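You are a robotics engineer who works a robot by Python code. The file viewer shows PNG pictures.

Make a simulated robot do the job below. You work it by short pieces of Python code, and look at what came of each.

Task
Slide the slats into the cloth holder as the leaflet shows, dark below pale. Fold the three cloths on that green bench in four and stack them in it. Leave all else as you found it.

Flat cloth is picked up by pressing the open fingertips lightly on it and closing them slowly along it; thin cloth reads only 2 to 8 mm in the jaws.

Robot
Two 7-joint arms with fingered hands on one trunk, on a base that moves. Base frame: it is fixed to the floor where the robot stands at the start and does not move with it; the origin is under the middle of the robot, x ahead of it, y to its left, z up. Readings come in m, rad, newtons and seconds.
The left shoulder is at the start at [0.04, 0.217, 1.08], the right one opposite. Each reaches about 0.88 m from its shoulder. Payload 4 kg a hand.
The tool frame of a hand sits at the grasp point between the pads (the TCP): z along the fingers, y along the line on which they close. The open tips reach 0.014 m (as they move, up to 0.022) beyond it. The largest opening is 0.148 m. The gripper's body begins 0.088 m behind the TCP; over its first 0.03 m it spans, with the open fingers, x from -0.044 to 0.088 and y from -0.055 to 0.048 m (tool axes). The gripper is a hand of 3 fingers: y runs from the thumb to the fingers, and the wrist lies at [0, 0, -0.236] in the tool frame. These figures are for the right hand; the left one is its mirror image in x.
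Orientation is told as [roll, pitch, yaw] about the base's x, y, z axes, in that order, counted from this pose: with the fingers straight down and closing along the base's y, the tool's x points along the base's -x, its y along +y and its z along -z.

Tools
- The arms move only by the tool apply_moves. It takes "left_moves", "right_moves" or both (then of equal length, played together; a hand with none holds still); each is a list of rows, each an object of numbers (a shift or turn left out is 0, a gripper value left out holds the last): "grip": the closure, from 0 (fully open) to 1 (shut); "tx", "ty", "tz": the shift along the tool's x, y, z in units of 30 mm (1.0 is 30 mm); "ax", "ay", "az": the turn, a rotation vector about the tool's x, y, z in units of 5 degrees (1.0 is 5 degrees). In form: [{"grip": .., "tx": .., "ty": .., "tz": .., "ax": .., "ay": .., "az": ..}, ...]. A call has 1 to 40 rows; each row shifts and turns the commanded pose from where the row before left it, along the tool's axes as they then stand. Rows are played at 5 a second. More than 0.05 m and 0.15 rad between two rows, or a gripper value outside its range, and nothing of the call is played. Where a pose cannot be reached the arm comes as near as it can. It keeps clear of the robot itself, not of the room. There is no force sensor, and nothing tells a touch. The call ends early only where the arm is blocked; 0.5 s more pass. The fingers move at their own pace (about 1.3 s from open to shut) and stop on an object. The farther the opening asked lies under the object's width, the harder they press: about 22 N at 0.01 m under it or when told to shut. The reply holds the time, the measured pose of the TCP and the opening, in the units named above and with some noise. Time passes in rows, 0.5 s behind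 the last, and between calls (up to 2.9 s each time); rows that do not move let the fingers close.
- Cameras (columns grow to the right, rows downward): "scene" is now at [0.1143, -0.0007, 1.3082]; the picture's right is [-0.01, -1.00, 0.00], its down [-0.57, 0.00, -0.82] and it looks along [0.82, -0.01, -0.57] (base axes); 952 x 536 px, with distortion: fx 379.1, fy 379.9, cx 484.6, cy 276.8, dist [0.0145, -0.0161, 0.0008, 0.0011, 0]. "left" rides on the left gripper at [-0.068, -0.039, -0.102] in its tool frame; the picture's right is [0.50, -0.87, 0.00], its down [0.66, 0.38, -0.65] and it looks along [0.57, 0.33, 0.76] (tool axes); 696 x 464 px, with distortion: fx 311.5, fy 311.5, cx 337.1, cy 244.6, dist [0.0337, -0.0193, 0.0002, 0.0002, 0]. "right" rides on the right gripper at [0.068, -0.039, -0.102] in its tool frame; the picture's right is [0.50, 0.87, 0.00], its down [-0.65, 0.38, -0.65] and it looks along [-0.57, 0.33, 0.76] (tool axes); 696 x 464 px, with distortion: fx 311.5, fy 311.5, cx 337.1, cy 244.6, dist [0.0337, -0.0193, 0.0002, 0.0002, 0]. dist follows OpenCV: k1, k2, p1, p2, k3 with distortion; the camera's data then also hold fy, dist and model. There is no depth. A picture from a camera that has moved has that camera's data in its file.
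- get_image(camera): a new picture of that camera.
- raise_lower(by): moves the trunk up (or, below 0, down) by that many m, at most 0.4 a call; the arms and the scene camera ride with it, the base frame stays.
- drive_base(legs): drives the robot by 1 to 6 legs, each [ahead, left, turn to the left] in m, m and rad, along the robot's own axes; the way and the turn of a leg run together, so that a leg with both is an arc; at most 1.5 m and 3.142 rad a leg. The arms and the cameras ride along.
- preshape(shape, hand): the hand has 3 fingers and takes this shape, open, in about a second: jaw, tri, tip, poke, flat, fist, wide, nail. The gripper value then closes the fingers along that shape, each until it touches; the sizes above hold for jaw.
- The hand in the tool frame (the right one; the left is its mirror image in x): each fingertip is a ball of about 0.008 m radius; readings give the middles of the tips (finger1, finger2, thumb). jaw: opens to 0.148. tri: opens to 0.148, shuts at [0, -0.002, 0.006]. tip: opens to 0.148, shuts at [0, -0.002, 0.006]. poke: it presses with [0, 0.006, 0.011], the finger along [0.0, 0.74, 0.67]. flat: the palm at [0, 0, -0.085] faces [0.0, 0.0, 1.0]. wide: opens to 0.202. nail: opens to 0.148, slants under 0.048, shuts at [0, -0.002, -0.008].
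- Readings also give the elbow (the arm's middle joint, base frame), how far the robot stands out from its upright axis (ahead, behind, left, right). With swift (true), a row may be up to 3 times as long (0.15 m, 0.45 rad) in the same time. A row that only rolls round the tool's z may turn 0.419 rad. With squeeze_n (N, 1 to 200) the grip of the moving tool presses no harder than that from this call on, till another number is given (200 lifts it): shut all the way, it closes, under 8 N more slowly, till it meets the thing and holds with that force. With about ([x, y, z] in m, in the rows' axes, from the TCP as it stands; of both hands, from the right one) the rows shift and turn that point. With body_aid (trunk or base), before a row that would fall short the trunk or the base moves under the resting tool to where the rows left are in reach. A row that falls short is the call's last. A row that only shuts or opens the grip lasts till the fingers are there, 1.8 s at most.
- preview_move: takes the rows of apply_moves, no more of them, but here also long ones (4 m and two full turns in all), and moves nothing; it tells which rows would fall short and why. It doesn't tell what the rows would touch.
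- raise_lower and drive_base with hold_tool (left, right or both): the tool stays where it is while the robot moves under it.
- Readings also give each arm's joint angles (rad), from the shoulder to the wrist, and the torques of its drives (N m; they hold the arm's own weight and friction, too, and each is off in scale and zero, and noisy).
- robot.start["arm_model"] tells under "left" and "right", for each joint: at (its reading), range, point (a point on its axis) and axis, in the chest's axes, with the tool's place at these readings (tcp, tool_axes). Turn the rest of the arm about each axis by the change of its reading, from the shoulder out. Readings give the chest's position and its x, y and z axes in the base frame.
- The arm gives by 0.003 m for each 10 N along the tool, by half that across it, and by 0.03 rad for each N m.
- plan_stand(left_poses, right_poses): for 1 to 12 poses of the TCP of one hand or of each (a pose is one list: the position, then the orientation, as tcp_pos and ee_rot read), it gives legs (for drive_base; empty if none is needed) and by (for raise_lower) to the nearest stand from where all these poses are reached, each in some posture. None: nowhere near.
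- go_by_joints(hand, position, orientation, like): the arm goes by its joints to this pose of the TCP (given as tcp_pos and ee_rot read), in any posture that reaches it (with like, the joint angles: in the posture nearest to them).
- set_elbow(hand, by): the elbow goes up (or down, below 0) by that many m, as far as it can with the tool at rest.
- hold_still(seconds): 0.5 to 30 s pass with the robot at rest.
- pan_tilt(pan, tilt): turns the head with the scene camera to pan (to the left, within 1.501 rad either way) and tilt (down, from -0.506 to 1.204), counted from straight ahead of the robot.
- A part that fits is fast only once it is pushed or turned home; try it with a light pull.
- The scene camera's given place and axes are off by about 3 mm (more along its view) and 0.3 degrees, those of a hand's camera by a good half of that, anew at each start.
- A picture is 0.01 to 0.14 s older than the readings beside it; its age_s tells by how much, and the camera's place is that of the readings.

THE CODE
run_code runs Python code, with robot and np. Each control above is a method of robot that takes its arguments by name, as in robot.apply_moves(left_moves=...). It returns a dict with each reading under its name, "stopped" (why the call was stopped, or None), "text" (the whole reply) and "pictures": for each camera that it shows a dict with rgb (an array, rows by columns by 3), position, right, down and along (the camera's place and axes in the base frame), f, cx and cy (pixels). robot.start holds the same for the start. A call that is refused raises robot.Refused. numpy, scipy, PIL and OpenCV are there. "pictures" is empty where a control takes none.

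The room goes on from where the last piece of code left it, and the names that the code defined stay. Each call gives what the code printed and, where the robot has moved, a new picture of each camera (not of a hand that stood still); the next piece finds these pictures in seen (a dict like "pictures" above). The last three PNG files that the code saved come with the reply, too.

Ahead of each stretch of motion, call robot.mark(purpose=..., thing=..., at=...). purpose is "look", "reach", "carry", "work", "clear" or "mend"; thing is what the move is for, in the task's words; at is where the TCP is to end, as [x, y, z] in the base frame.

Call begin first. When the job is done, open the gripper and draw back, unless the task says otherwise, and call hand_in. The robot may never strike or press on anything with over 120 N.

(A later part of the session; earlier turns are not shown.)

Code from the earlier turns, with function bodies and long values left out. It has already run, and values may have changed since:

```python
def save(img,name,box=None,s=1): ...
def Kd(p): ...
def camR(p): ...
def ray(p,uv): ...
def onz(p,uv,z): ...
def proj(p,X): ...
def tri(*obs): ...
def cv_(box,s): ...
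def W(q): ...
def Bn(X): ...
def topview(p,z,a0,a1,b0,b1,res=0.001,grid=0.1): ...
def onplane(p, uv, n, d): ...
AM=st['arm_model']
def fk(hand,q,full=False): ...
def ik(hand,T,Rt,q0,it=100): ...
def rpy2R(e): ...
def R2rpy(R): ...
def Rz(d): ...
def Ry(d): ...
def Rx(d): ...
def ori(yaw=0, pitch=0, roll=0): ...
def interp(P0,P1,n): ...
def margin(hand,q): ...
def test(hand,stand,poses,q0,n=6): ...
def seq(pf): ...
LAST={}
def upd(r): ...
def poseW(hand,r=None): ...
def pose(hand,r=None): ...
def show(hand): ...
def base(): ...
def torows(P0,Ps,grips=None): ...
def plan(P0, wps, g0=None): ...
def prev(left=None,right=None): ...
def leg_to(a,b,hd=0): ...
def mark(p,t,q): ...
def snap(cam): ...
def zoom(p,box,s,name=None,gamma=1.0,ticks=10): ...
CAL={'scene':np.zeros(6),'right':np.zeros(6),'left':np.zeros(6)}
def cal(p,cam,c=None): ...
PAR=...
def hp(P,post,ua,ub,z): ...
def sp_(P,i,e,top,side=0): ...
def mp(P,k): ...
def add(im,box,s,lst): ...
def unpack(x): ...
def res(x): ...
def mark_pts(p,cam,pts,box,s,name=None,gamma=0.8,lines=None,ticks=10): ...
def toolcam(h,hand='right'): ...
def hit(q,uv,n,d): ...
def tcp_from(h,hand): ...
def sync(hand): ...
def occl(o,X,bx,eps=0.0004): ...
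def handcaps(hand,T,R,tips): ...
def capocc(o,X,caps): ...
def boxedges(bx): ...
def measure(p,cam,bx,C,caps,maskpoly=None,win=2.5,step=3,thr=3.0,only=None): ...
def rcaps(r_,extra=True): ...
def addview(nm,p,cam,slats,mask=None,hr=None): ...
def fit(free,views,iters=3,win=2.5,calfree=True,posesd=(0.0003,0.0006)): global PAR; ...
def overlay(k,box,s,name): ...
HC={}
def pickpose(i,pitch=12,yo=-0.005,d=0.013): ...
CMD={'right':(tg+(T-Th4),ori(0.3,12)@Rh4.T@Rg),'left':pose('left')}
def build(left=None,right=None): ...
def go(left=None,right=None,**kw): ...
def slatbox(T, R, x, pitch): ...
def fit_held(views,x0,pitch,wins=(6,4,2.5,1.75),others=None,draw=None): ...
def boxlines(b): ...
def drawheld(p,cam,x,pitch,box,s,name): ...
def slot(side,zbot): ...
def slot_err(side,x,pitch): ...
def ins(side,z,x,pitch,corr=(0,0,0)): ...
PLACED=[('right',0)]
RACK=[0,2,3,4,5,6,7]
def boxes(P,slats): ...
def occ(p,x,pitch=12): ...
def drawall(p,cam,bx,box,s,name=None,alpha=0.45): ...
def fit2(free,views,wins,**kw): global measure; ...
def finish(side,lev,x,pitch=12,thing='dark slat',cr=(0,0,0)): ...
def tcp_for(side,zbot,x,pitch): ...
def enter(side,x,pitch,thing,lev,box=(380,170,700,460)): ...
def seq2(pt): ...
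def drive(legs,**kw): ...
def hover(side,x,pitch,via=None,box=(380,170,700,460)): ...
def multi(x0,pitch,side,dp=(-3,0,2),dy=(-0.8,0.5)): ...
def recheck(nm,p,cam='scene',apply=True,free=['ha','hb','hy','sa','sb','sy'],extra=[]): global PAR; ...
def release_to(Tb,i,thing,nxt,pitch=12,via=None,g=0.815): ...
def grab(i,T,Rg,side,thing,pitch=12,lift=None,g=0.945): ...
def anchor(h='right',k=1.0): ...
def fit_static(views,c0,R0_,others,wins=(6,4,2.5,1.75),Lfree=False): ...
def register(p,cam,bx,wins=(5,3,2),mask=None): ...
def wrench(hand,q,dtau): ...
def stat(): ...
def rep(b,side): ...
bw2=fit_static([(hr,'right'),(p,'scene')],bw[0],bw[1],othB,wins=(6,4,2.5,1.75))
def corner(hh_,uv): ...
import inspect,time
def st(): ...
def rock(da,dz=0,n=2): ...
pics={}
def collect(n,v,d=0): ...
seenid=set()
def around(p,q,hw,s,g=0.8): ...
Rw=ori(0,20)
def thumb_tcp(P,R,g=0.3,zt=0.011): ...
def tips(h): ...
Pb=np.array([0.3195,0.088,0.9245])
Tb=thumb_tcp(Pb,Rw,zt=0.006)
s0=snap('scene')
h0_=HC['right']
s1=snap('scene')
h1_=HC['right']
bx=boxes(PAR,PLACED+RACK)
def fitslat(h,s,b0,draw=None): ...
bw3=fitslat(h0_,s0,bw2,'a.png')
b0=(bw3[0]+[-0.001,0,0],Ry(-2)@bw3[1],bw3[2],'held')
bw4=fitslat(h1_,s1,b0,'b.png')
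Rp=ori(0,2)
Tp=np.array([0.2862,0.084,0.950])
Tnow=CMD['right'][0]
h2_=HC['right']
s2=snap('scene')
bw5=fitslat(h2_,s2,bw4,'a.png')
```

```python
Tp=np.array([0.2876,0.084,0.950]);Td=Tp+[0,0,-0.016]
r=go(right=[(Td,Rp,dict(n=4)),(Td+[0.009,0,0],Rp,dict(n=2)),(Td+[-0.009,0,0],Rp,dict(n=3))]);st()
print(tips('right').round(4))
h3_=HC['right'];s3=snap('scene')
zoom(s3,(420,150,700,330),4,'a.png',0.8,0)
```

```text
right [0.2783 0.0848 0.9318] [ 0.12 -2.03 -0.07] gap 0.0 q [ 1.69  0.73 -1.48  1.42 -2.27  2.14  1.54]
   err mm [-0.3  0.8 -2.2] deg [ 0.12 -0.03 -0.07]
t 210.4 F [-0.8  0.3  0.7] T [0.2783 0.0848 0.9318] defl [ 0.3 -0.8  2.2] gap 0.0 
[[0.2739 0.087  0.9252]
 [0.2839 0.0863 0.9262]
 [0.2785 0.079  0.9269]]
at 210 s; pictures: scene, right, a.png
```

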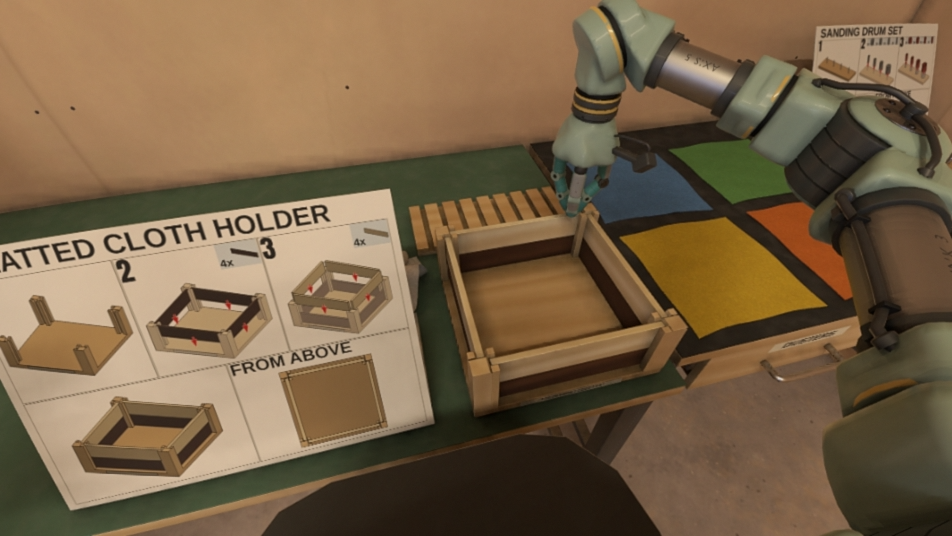

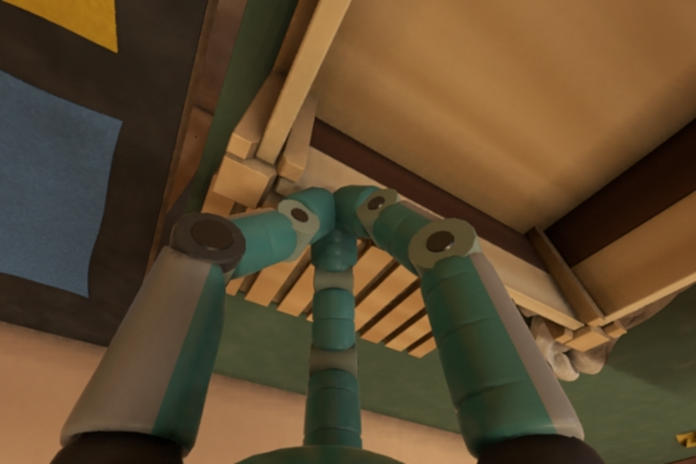

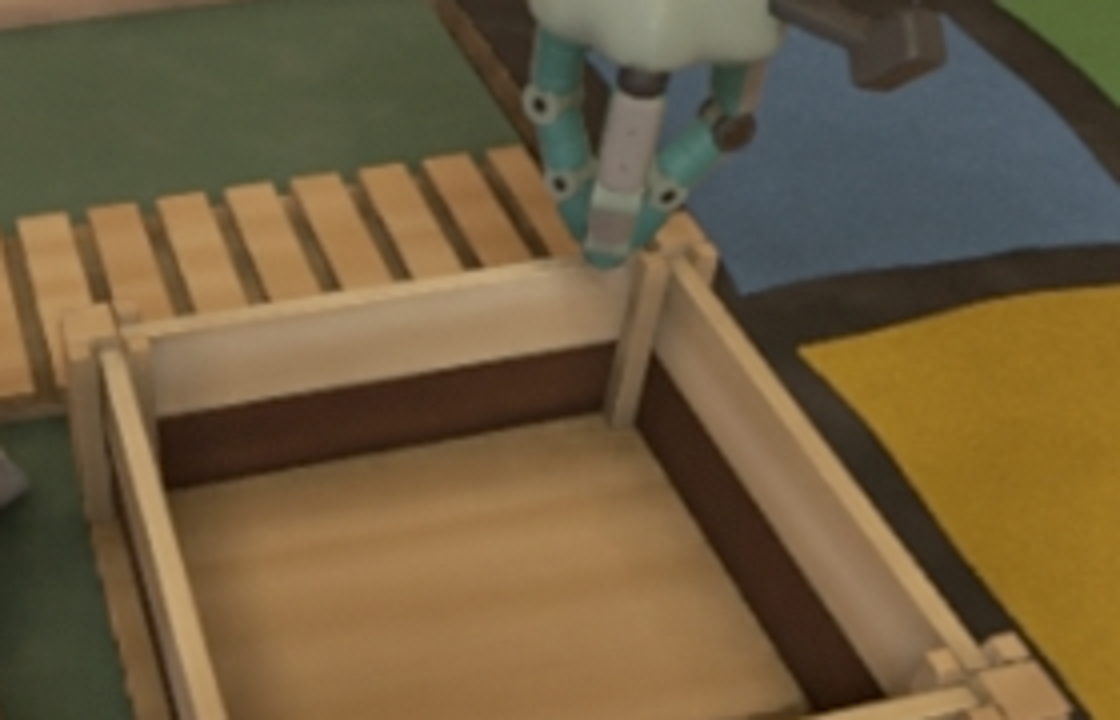

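```python
t0,Rg_=slot('back',PAR['zt'])
bs=(np.array([0.2894,0.172,0.879]),Rg_,bw2[2],'held')
bw6=fitslat(h3_,s3,bs,'a.png')
print(PLACED)
for n,p in pics.items():
    if p['rgb'].shape[1]==952 and id(p['rgb']) not in seenid:
        seenid.add(id(p['rgb']));al=Bn(np.array(p['position'])+np.array(p['along']))-Bn(np.array(p['position']))
        print(n,Bn(np.array(p['position'])).round(2),al.round(2),p.get('read',{}).get('t'))
```

```text
reg 147 [-0.6  0.8 -0.1 -0.1 -0.8  0.6]
reg 442 [ 0.3 -0.1 -0.2 -0.  -0.4  0.7]
[(19, np.float64(0.12)), (106, np.float64(0.08))]
[[-114.2, -0.2, -48.9], [-114.4, -0.3, -4.9], [112.5, 0.1, -48.1], [112.4, -0.1, -4.0]] [ 0.1814 -0.2099  0.0589]
[('right', 0), ('back', 0), ('left', 0), ('front', 0), ('front', 1), ('right', 1), ('left', 1)]
seen.scene [-0.18  0.34  1.29] [ 0.67 -0.17 -0.72] None
p [-0.18  0.34  1.29] [ 0.67 -0.17 -0.72] 195.6
pR [-0.36 -0.08  1.31] [ 0.79 -0.32 -0.53] 0.0
pL [-0.42  0.04  1.32] [ 0.22  0.87 -0.44] None
p0 [-0.37 -0.    1.31] [ 0.69  0.44 -0.57] 0.0
ps [-0.18  0.34  1.29] [ 0.67 -0.17 -0.72] 195.6
p1 [-0.43  0.04  1.32] [ 0.22  0.87 -0.44] 6.8
p2 [-0.37 -0.03  1.29] [ 0.66  0.22 -0.72] 8.4
p3 [-0.14  0.3   1.29] [ 0.67 -0.17 -0.72] 11.6
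p4 [-0.14  0.3   1.29] [ 0.67 -0.17 -0.72] 14.7
VIEW.p11.p [-0.13  0.3   1.29] [ 0.67 -0.17 -0.72] 28.6
VIEW.p13.p [-0.13  0.3   1.29] [ 0.67 -0.17 -0.72] 37.0
VIEW.chk.p [-0.19  0.35  1.29] [ 0.67 -0.17 -0.72] 144.2
p7 [-0.13  0.3   1.29] [ 0.67 -0.17 -0.72] 19.1
p8 [-0.14  0.3   1.29] [ 0.67 -0.17 -0.72] 21.5
p9 [-0.14  0.3   1.29] [ 0.67 -0.17 -0.72] 23.0
p10 [-0.14  0.3   1.29] [ 0.67 -0.17 -0.72] 24.5
p12 [-0.14  0.3   1.29] [ 0.67 -0.17 -0.72] 35.7
pC [-0.19  0.35  1.29] [ 0.67 -0.17 -0.72] 174.7
ps2 [-0.18  0.34  1.29] [ 0.67 -0.17 -0.72] 197.1
at 210 s; pictures: a.png
```

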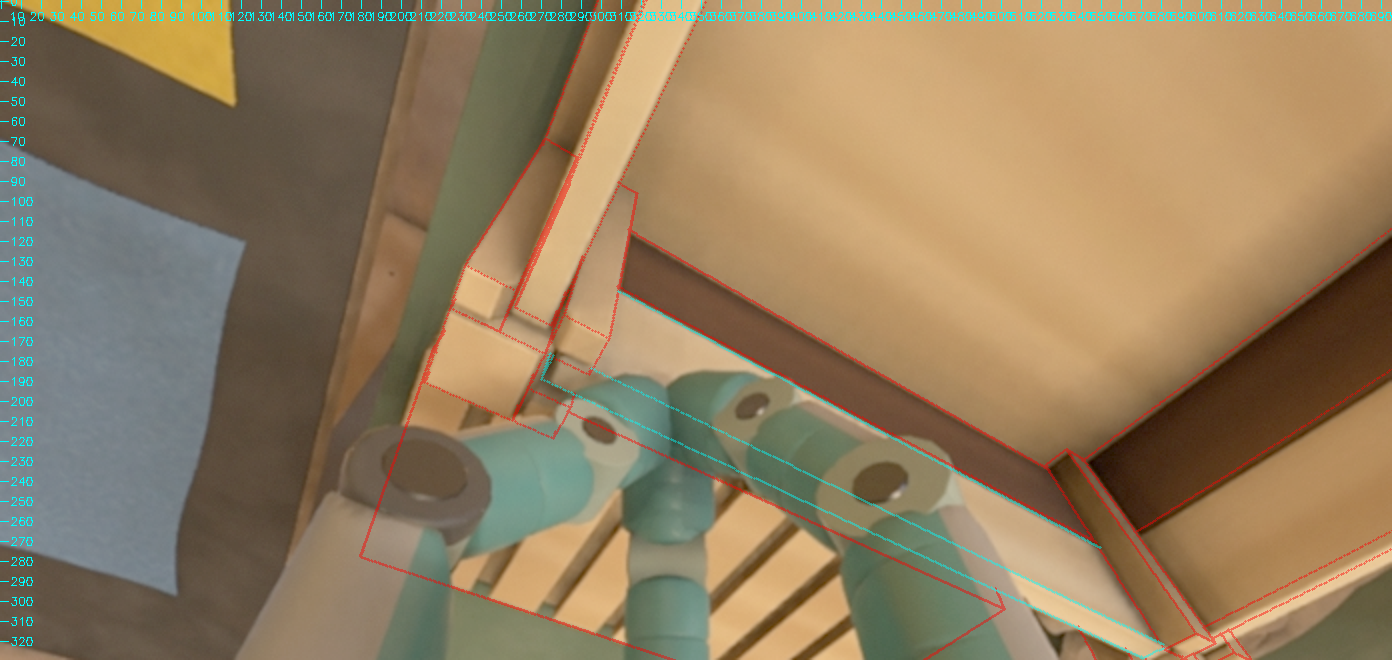

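```python
PLACED.append(('back',1))
save(pics['p1']['rgb'],'a.png',s=1.6);save(pics['p0']['rgb'],'b.png',s=1.6)
save(np.hstack([snap('left')['rgb'],pics['hC']['rgb']]),'c.png')
print({k:LAST[k] for k in LAST if 'left' in k or k in('stands out','trunk travel left (down, up)','chest position')})
print(AM['left']['range'],AM['right']['range'])
```

```text
{'left_tcp_pos': [0.781, 0.5222, 0.9748], 'left_ee_rot': [0.0, 0.002, -0.568], 'left_finger_gap': 0.148, 'left_shape': 'jaw', 'left_fingertips': [[-0.0708, 0.0409, 0.0055], [0.0715, 0.0411, 0.0057], [0.0002, -0.0815, 0.0058]], 'left_joint angles': [2.059, 1.747, -1.386, 2.417, -2.386, 2.861, -2.082], 'left_joint torques': [3.54, -7.42, 4.2, -3.56, 0.0, -0.04, 0.22], 'left_elbow': [0.7012, 0.7506, 1.071], 'trunk travel left (down, up)': [-0.25, 0.256], 'stands out': [0.617, 0.276, 0.651, 0.507], 'chest position': [0.3852, 0.2637, 1.0806], "left joints allow a turn about the tool's z of": [1.047, -5.061]}
[[-1.15192, 2.96706], [-0.40143, 2.56563], [-2.56563, 2.56563], [0.03491, 2.51327], [-2.86234, 2.86234], [-2.86234, 2.86234], [-3.00197, 3.00197]] [[-1.15192, 2.96706], [-0.40143, 2.56563], [-2.56563, 2.56563], [0.03491, 2.51327], [-2.86234, 2.86234], [-2.86234, 2.86234], [-3.00197, 3.00197]]
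at 210 s; pictures: a.png, b.png, c.png
```

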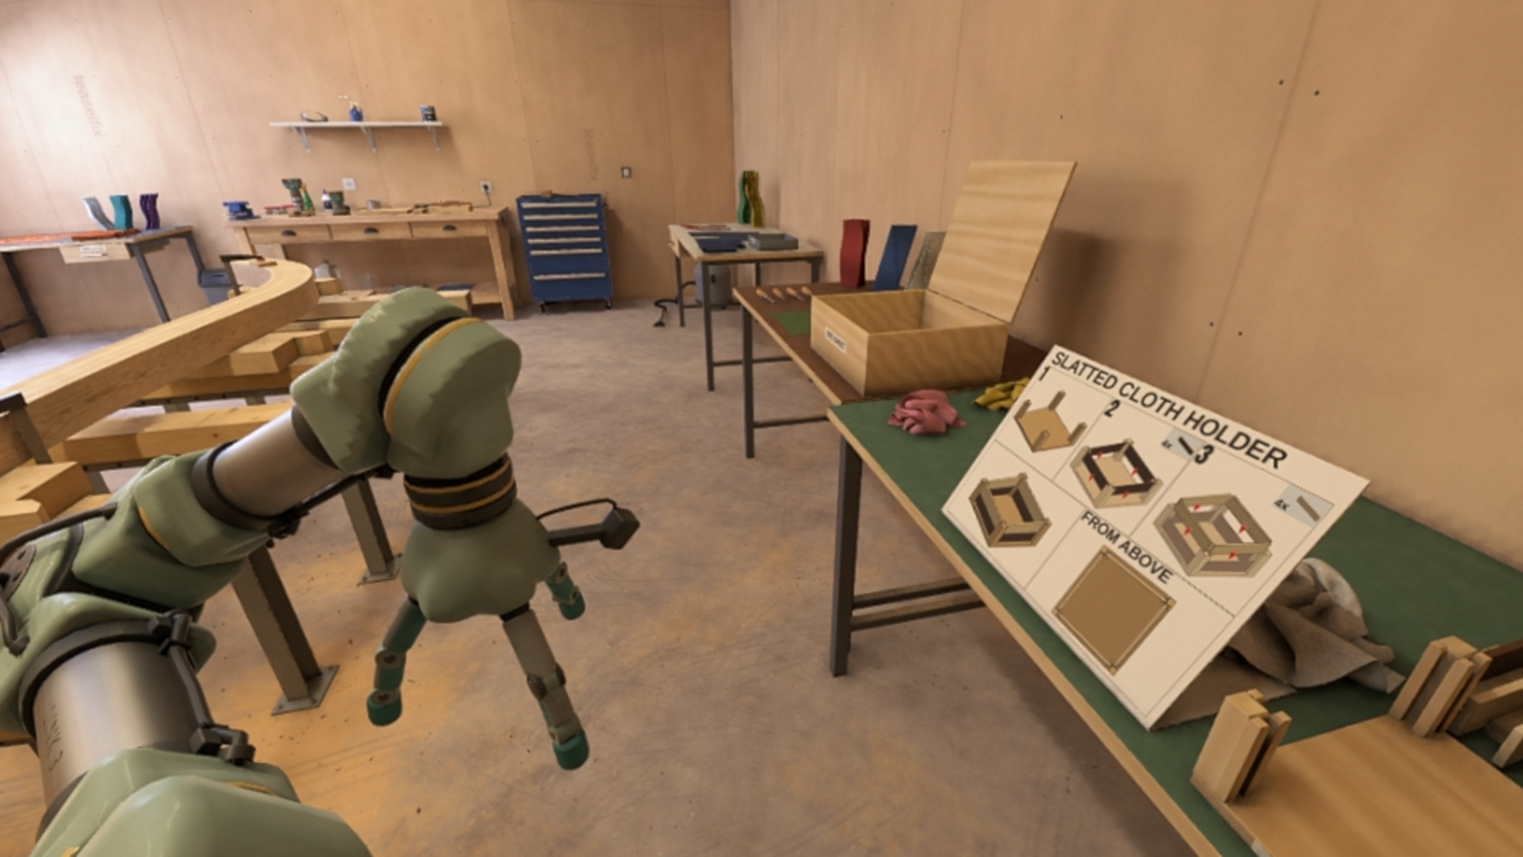

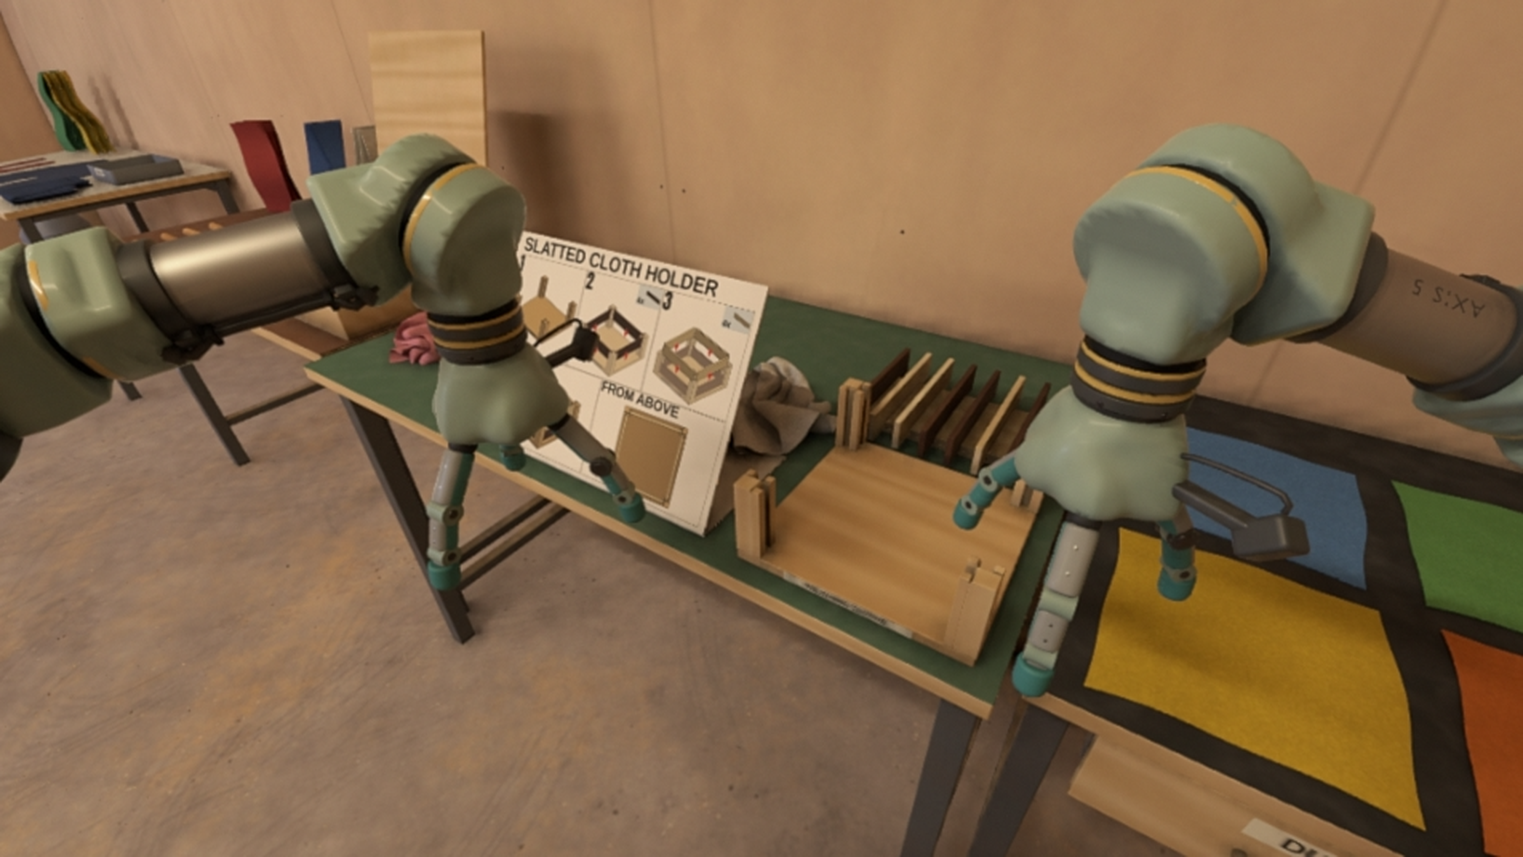

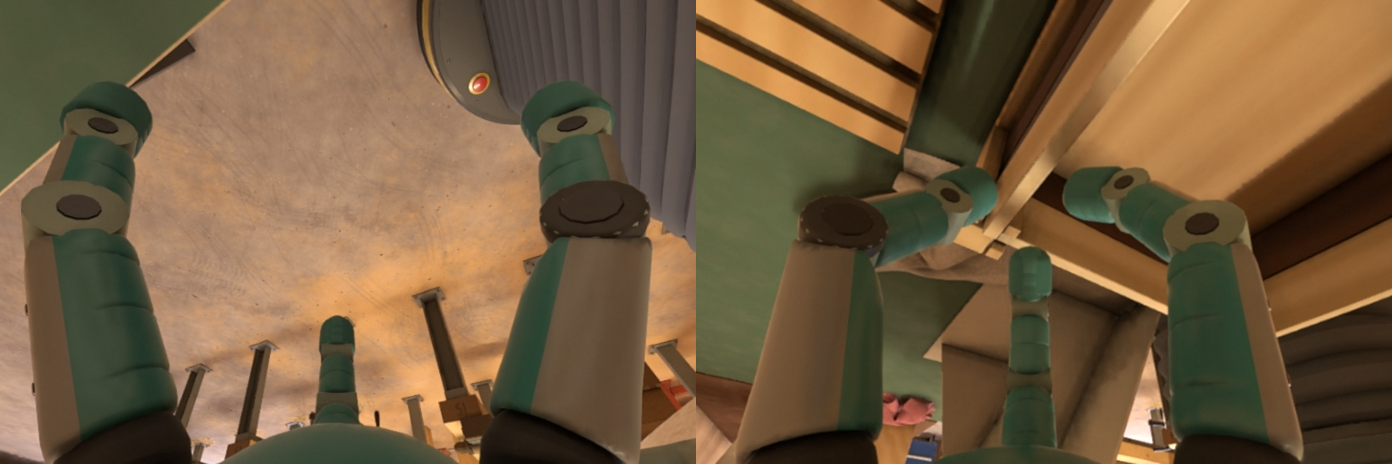

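```python
print(Bn(np.array(LAST['left_elbow'])),Bn(np.array(LAST['right_elbow'])),Bn(np.array(LAST['chest position'])))
Tr=np.array([0.07,0.06,1.0])
wr=[(np.array([0.27,0.084,0.97]),None,dict(n=2)),(Tr,ori(0,8),dict(g=0.4))]
prev(right=wr)
mark('clear','pale slat',Tr)
r=go(right=wr)
```

```text
[-0.2845  0.9454  1.071 ] [ 0.0405 -0.0742  1.1167] [-0.2874  0.365   1.0806]
8 rows: every row is in reach
right fingertips at the last pose, as now bent (base frame): [[0.52, -0.183, 0.991], [0.528, -0.189, 0.992], [0.519, -0.193, 0.992]]
right [0.0702 0.0605 0.9974] [-0.02 -8.29 -0.09] gap 0.0875 q [ 1.79  1.15 -1.23  2.27 -2.16  2.36  1.86]
   err mm [ 0.2  0.5 -2.6] deg [-0.02 -0.29 -0.09]
at 213 s; pictures: scene, right
```

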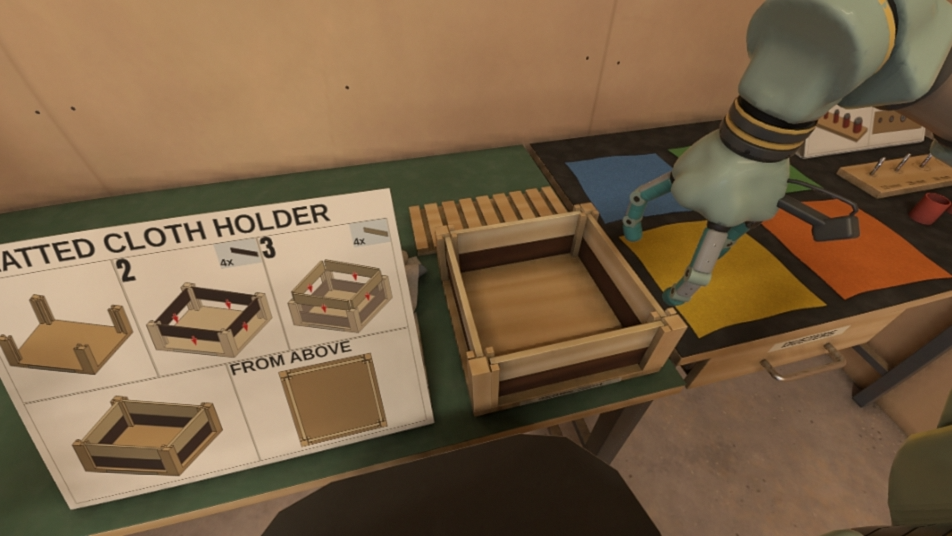

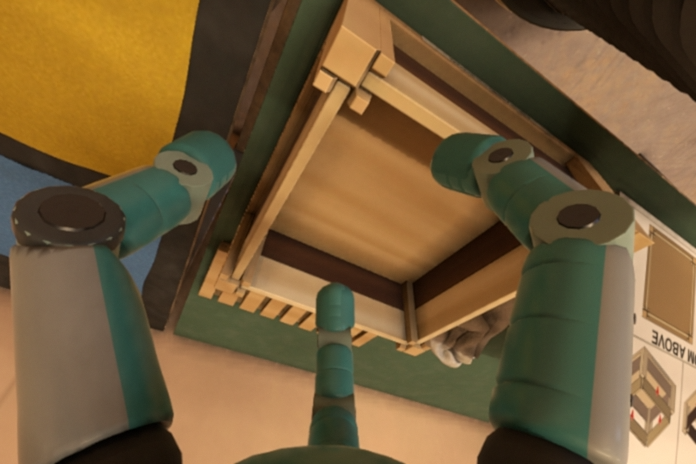

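```python
sH=snap('scene');hH=HC['right']
for side in('back','front','left','right'):
    oth=boxes(PAR,[x for x in PLACED if x!=(side,1)]+RACK)
    t0,Rg_=slot(side,PAR['zt'])
    b0=(np.array([t0[0],t0[1],0.8795]),Rg_,bw2[2],'held')
    v=[(register(hH,'right',oth+[b0]),'right'),(register(sH,'scene',oth+[b0],wins=(3,2)),'scene')]
    b=fit_static(v,b0[0],b0[1],oth,wins=(4,2.5,1.75));print(side);rep(b,side)
zoom(sH,(420,180,700,420),4,'a.png',0.8,0)
```

```text
reg 528 [-0.8  0.3 -0.  -3.  -0.3 -0.8]
reg 452 [ 0.3 -0.  -0.4 -0.1 -0.3  0.4]
[(85, np.float64(0.12)), (120, np.float64(0.1))]
back
[[-112.6, -0.5, -49.1], [-112.9, -0.1, -5.0], [114.1, 0.3, -47.6], [113.8, 0.7, -3.5]] [-0.5012 -0.3819  0.2075]
reg 528 [-0.8  0.3 -0.  -3.  -0.3 -0.8]
reg 452 [ 0.3 -0.  -0.4 -0.1 -0.3  0.4]
[(44, np.float64(0.04)), (122, np.float64(0.06))]
front
[[-113.8, 0.4, -48.4], [-113.9, 0.6, -4.3], [112.9, 0.8, -47.8], [112.8, 1.0, -3.7]] [-0.2613 -0.1644  0.1037]
reg 528 [-0.8  0.3 -0.  -3.  -0.3 -0.8]
reg 451 [ 0.3 -0.  -0.4 -0.  -0.3  0.5]
[(56, np.float64(0.11)), (117, np.float64(0.08))]
left
[[-114.5, 1.0, -48.3], [-114.6, 0.9, -4.2], [112.2, -0.7, -48.1], [112.1, -0.8, -4.0]] [ 0.129  -0.0491 -0.4238]
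reg 528 [-0.8  0.3 -0.  -3.  -0.3 -0.8]
reg 452 [ 0.3 -0.  -0.4 -0.1 -0.3  0.4]
[(128, np.float64(0.15)), (116, np.float64(0.15))]
right
[[-113.9, -0.9, -48.0], [-113.8, -0.6, -4.0], [112.9, -0.6, -48.6], [113.0, -0.3, -4.5]] [-0.3612  0.138   0.0615]
at 213 s; pictures: a.png
```

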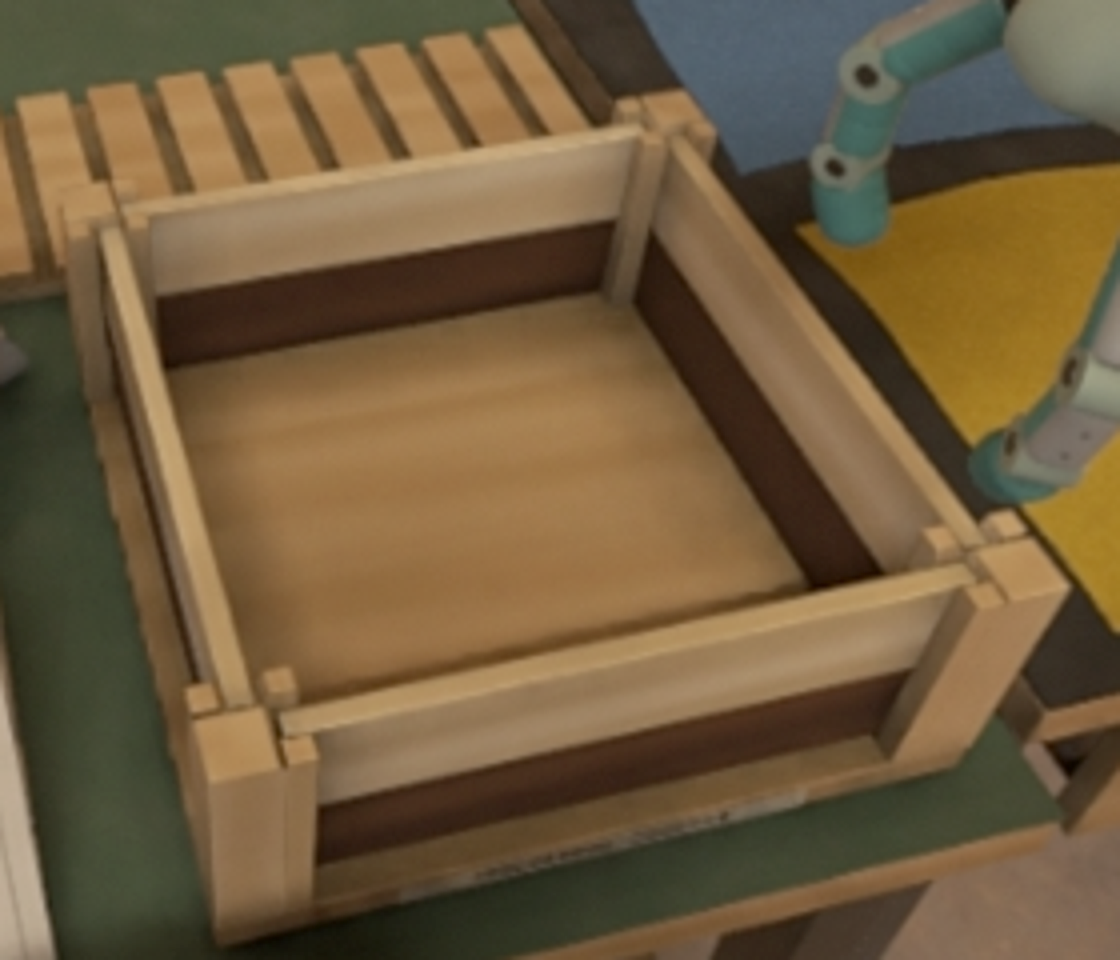

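```python
def resync():
    for h in('left','right'): HC[h]=sync(h);CMD[h]=pose(h)
mark('reach','pink cloth',(0.17,1.12,0.95))
r=upd(robot.raise_lower(by=0.19));print(r['stopped']);resync()
print(pose('left')[0],pose('right')[0],Bn(np.array(LAST['right_elbow'])))
r=drive([leg_to(-0.30,1.03,0)])
r=upd(robot.pan_tilt(pan=0.0,tilt=0.98))
print(pose('left')[0],pose('right')[0])
p=snap('scene');P_A=p
save(topview(cal(p,'scene'),0.801,-0.1,0.8,0.3,1.6,0.001),'a.png')
```

```text
None
[-0.0951  0.7976  1.1641] [0.0719 0.0589 1.1865] [-0.0833 -0.1735  1.3169]
base [-0.3031  1.0399  0.0087] 0.5
[-0.1046  1.4721  1.1648] [0.0625 0.7338 1.1892]
at 221 s; pictures: scene, right, left, a.png
```

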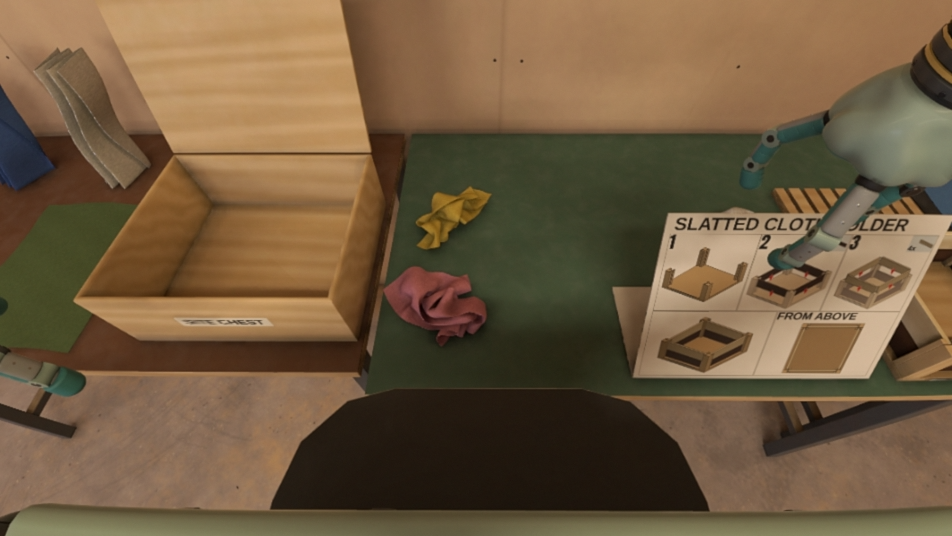

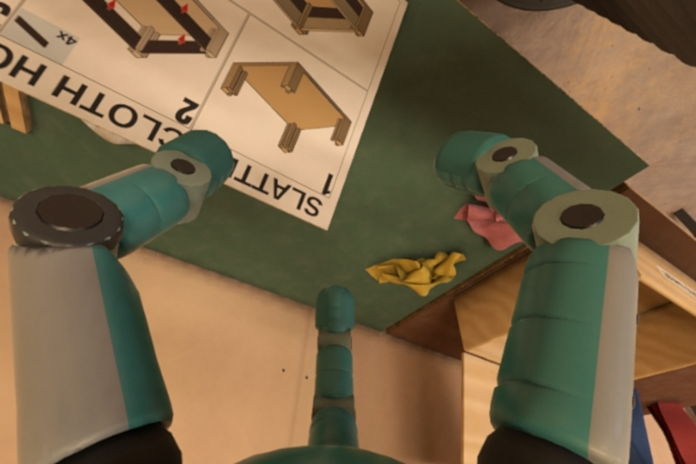

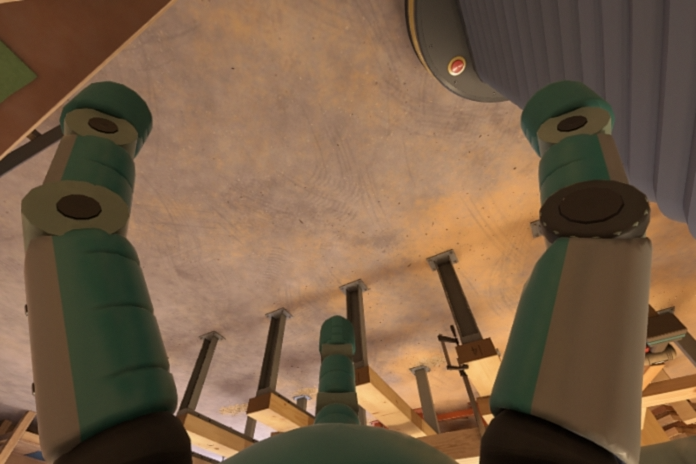

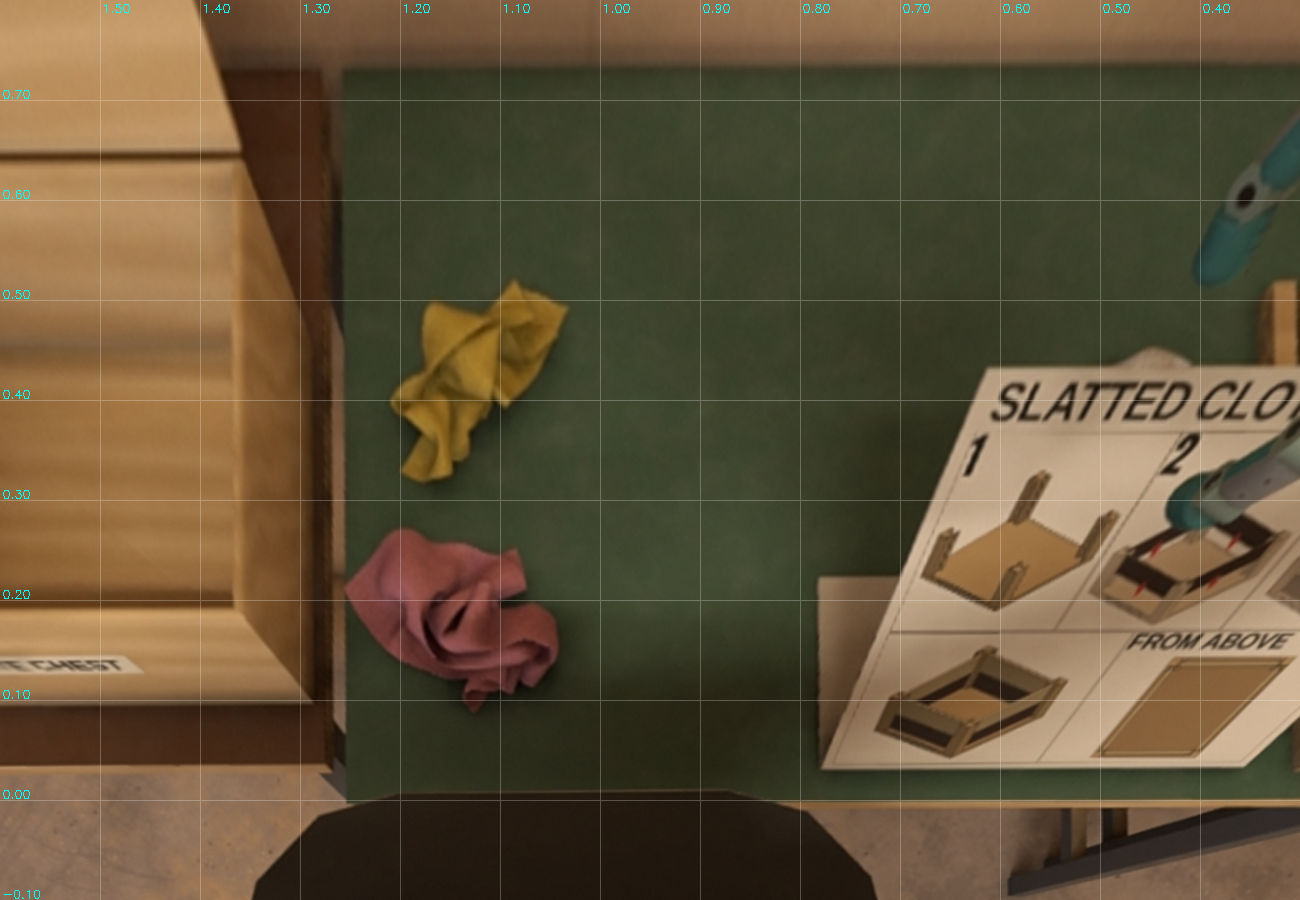

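```python
def avg(cam,n=4):
    ps_=[snap(cam) for _ in range(n)];p=dict(ps_[-1]);p['rgb']=np.mean([q['rgb'] for q in ps_],0).round().astype(np.uint8);return p
P_A=avg('scene',6)
save(np.hstack([zoom(P_A,(375,250,505,360),7,None,0.7),zoom(P_A,(390,165,520,275),7,None,0.7)]),'a.png')
hR=avg('right',4)
zoom(hR,(350,180,550,320),7,'b.png',0.8)
q=cal(P_A,'scene')
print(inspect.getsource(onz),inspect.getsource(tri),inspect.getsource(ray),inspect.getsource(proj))
print(Bn(onz(q,(360,341),0.79)),Bn(onz(q,(328,298),0.95)),Bn(onz(q,(372,154),0.95)),Bn(onz(q,(328,298),0.93)))
```

```text
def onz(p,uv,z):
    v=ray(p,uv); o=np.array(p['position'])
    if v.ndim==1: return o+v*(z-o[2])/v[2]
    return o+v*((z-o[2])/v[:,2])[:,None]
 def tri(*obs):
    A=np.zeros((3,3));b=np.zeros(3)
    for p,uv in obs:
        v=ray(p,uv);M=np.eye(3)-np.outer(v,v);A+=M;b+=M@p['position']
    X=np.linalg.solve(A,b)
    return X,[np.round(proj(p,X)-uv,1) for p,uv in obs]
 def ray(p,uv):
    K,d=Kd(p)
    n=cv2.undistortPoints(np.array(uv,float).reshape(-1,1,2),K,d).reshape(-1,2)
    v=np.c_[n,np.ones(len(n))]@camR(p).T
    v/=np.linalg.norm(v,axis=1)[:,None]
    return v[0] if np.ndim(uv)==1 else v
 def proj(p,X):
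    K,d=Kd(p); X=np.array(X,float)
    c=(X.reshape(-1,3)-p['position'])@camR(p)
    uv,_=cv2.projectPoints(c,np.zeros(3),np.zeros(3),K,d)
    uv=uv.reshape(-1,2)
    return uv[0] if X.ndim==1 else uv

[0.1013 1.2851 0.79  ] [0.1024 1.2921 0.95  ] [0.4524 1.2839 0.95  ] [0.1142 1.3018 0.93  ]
at 221 s; pictures: a.png, b.png
```

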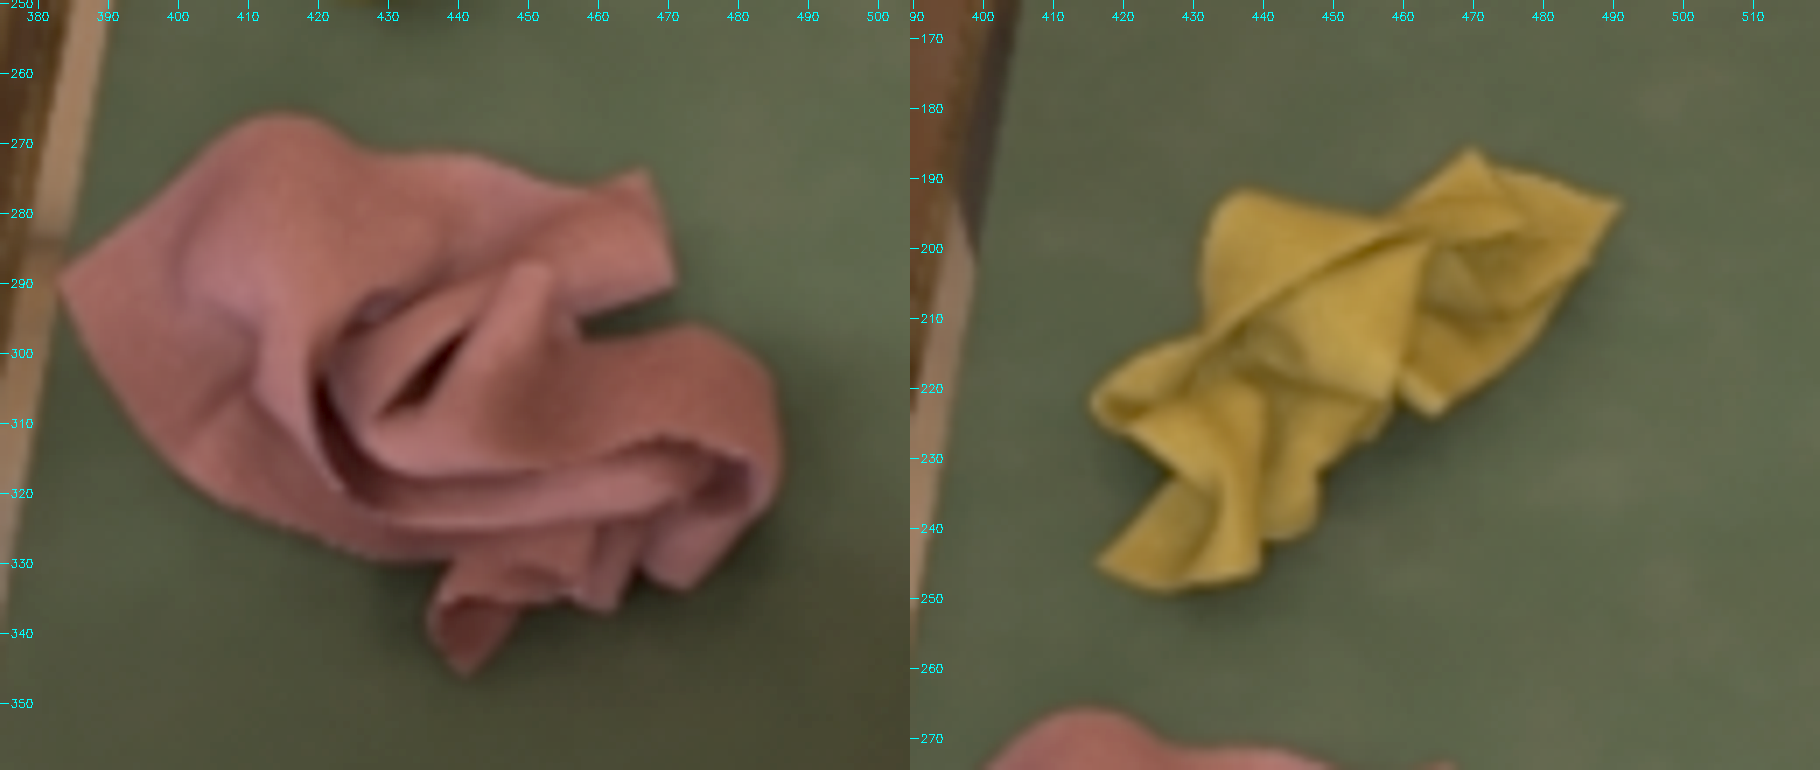

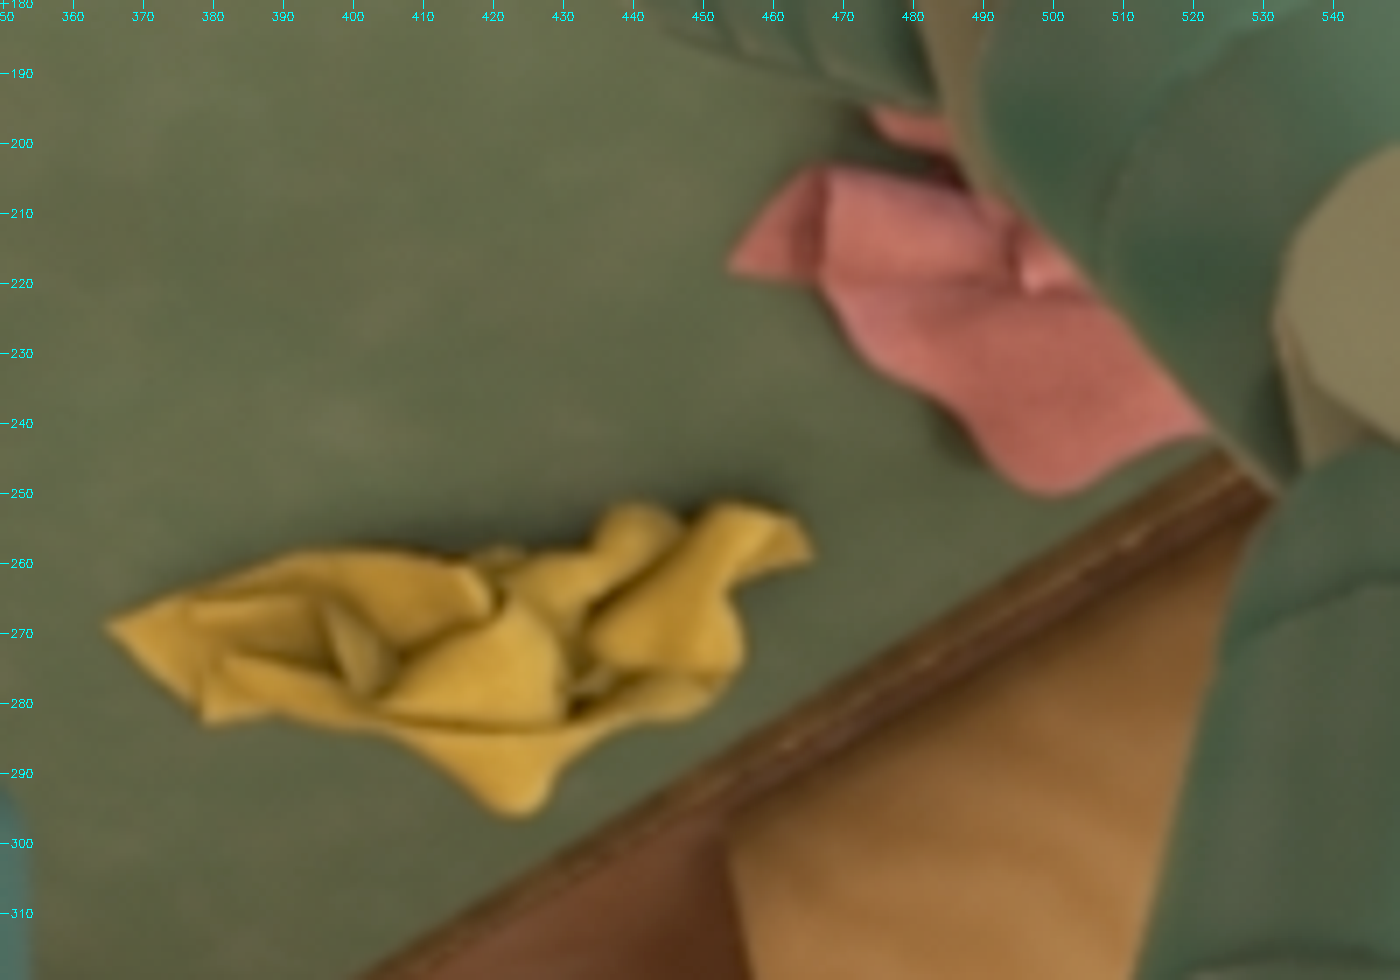

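```python
qs=cal(P_A,'scene');qr=cal(hR,'right')
def T3(*o):
    X,e=tri(*[(p,np.array(u,float)) for p,u in o]);return Bn(X).round(4),e
print('C2',T3((qs,(467,273.5)),(qr,(453.5,218))))
print('roll',T3((qs,(471,290)),(qr,(466,203.5))))
print('bump',T3((qs,(414,266)),(qr,(500,250))))
print('Y1',T3((qs,(491.5,193.5)),(qr,(364.5,269))))
print('Y2',T3((qs,(416,245)),(qr,(466,259))))
print('Y3',T3((qs,(470,185.5)),(qr,(378.5,283))))
q1=cal(pics['p1'],'scene')
zoom(pics['p1'],(545,230,645,285),12,'a.png',0.7)
for z in(0.803,0.82,0.84): print(z,Bn(onz(qs,(383,290),z)).round(3),proj(q1,onz(qs,(383,290),z)).round(1),Bn(onz(qs,(441,346),z)).round(3),proj(q1,onz(qs,(441,346),z)).round(1))
print(Bn(onz(qs,(640,377),0.803)),Bn(onz(qs,(612,287),0.803)))
for h in('left','right'):
    t,R,pts,axs=fk(h,LAST[h+'_joint angles'],True);print(h,pts.round(3),axs.round(2),t)
```

```text
C2 (array([0.2523, 1.0833, 0.8009]), [array([0. , 0.3]), array([-0.1,  0.3])])
roll (array([0.2113, 1.0736, 0.8021]), [array([-0., -0.]), array([ 0., -0.])])
bump (array([0.2425, 1.1889, 0.8402]), [array([0.1, 0.5]), array([-0.2,  0.4])])
Y1 (array([0.4923, 1.0313, 0.8017]), [array([-0. ,  0.1]), array([-0.1,  0.1])])
Y2 (array([0.3299, 1.2009, 0.7987]), [array([0. , 0.4]), array([-0.2,  0.4])])
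Y3 (array([0.5084, 1.0847, 0.8123]), [array([-0. ,  0.2]), array([-0.1,  0.2])])
0.803 [0.209 1.255 0.803] [570.9 246.8] [0.087 1.126 0.803] [554.4 263.6]
0.82 [0.198 1.249 0.82 ] [569.4 243.3] [0.079 1.124 0.82 ] [553.  259.4]
0.84 [0.186 1.243 0.84 ] [567.6 239.1] [0.07  1.121 0.84 ] [551.4 254.4]
[0.0311 0.7665 0.803 ] [0.2206 0.7824 0.803 ]
left [[ 0.035  0.146  0.001]
 [ 0.035  0.217  0.001]
 [ 0.018  0.325 -0.008]
 [ 0.002  0.581 -0.009]
 [ 0.071  0.55   0.046]
 [ 0.189  0.432  0.135]
 [ 0.19   0.432  0.08 ]] [[ 0.   -1.    0.  ]
 [-0.46  0.    0.89]
 [ 0.15 -0.99  0.08]
 [ 0.63  0.04 -0.78]
 [-0.62  0.62 -0.47]
 [-0.43  0.76  0.5 ]
 [-0.    0.    1.  ]] [ 0.1903  0.4319 -0.1006]
right [[ 0.035 -0.146  0.001]
 [ 0.035 -0.216  0.001]
 [ 0.079 -0.316  0.012]
 [ 0.204 -0.538  0.052]
 [ 0.257 -0.473  0.094]
 [ 0.319 -0.306  0.157]
 [ 0.327 -0.306  0.103]] [[ 0.   -1.    0.  ]
 [ 0.24 -0.   -0.97]
 [ 0.4  -0.91  0.1 ]
 [-0.51 -0.13  0.85]
 [ 0.33  0.88  0.33]
 [-0.17  0.83 -0.53]
 [ 0.15 -0.   -0.99]] [ 0.3543 -0.3061 -0.0762]
at 221 s; pictures: a.png
```

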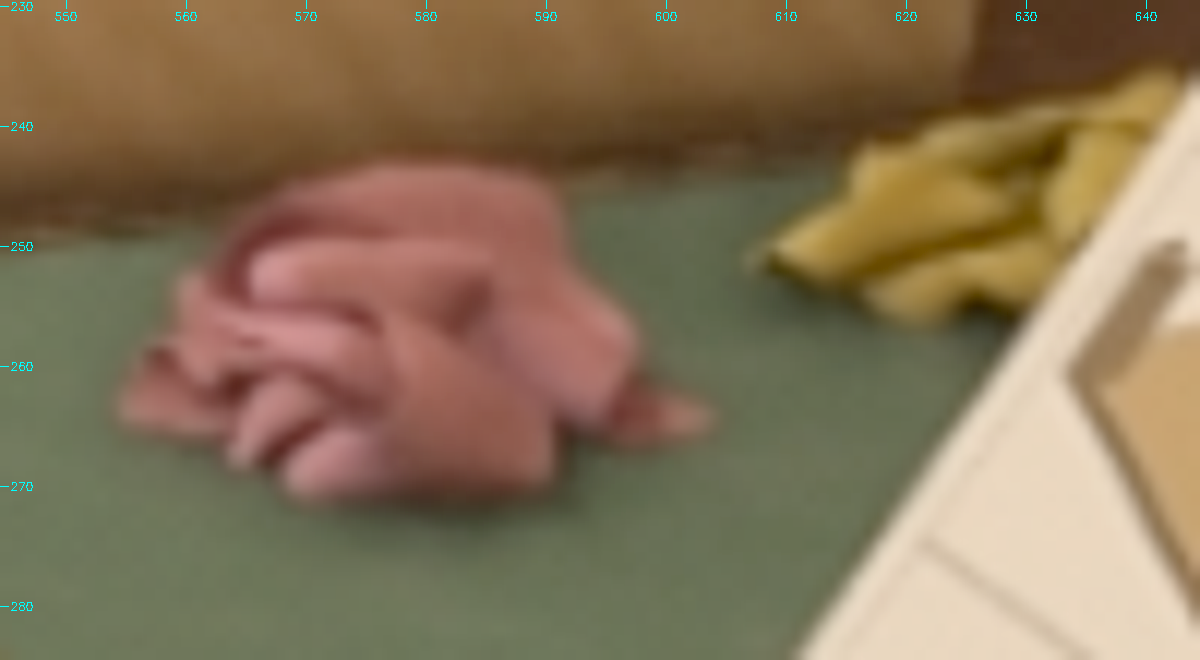

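```python
print('tote',T3((qs,(372,154)),(qr,(463,353))))
CAL.setdefault('left',np.zeros(6));print(CAL)
TL=np.array([0.203,1.212,0.925])
wl=[(np.array([0.13,1.22,1.04]),ori(0,0),dict(g=0.635,v=0.045)),(TL,ori(0,0),dict(v=0.035))]
prev(left=wl)
stand=(*Bn(np.array(LAST['chest position'])),np.degrees(base()[2]))
print(stand,[(round(w,4),q.round(2)) for w,q in test('left',stand,[(w[0],w[1]) for w in wl]+[([0.203,1.228,0.815],ori(0,0)),([0.15,1.18,1.15],ori(0,0)),([0.05,1.18,1.15],ori(0,0)),([0.05,1.18,0.82],ori(0,0))],LAST['left_joint angles'])])
```

```text
tote (array([0.4552, 1.284 , 0.9516]), [array([ 0. , -1.5]), array([ 0.5, -1.2])])
{'scene': array([-0.0025, -0.0028,  0.0015,  0.0005, -0.0033, -0.0011]), 'right': array([ 0.0013, -0.0013,  0.0007,  0.0001,  0.0012, -0.0051]), 'left': array([0., 0., 0., 0., 0., 0.])}
13 rows: every row is in reach
left fingertips at the last pose, as now bent (base frame): [[1.337, 0.706, 0.919], [1.218, 0.783, 0.919], [1.211, 0.641, 0.919]]
(np.float64(-0.29714541324351523), np.float64(1.0368960064248034), np.float64(1.2687), np.float64(0.501073226786386)) [(np.float64(0.0002), array([ 1.81,  0.71, -1.88,  2.04, -1.96,  1.63, -0.78])), (np.float64(0.0), array([ 1.56,  0.57, -1.93,  1.67, -2.02,  1.44, -0.89])), (np.float64(0.0), array([ 1.35,  0.54, -1.95,  1.49, -2.09,  1.26, -0.89])), (np.float64(0.0001), array([ 2.  ,  0.58, -1.79,  1.87, -1.79,  1.8 , -0.91])), (np.float64(0.0), array([ 2.01,  0.66, -1.69,  2.24, -1.75,  1.79, -0.59])), (np.float64(0.0001), array([ 1.34,  0.56, -2.07,  2.07, -2.46,  1.36, -0.3 ]))]
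at 221 s; pictures: scene
```

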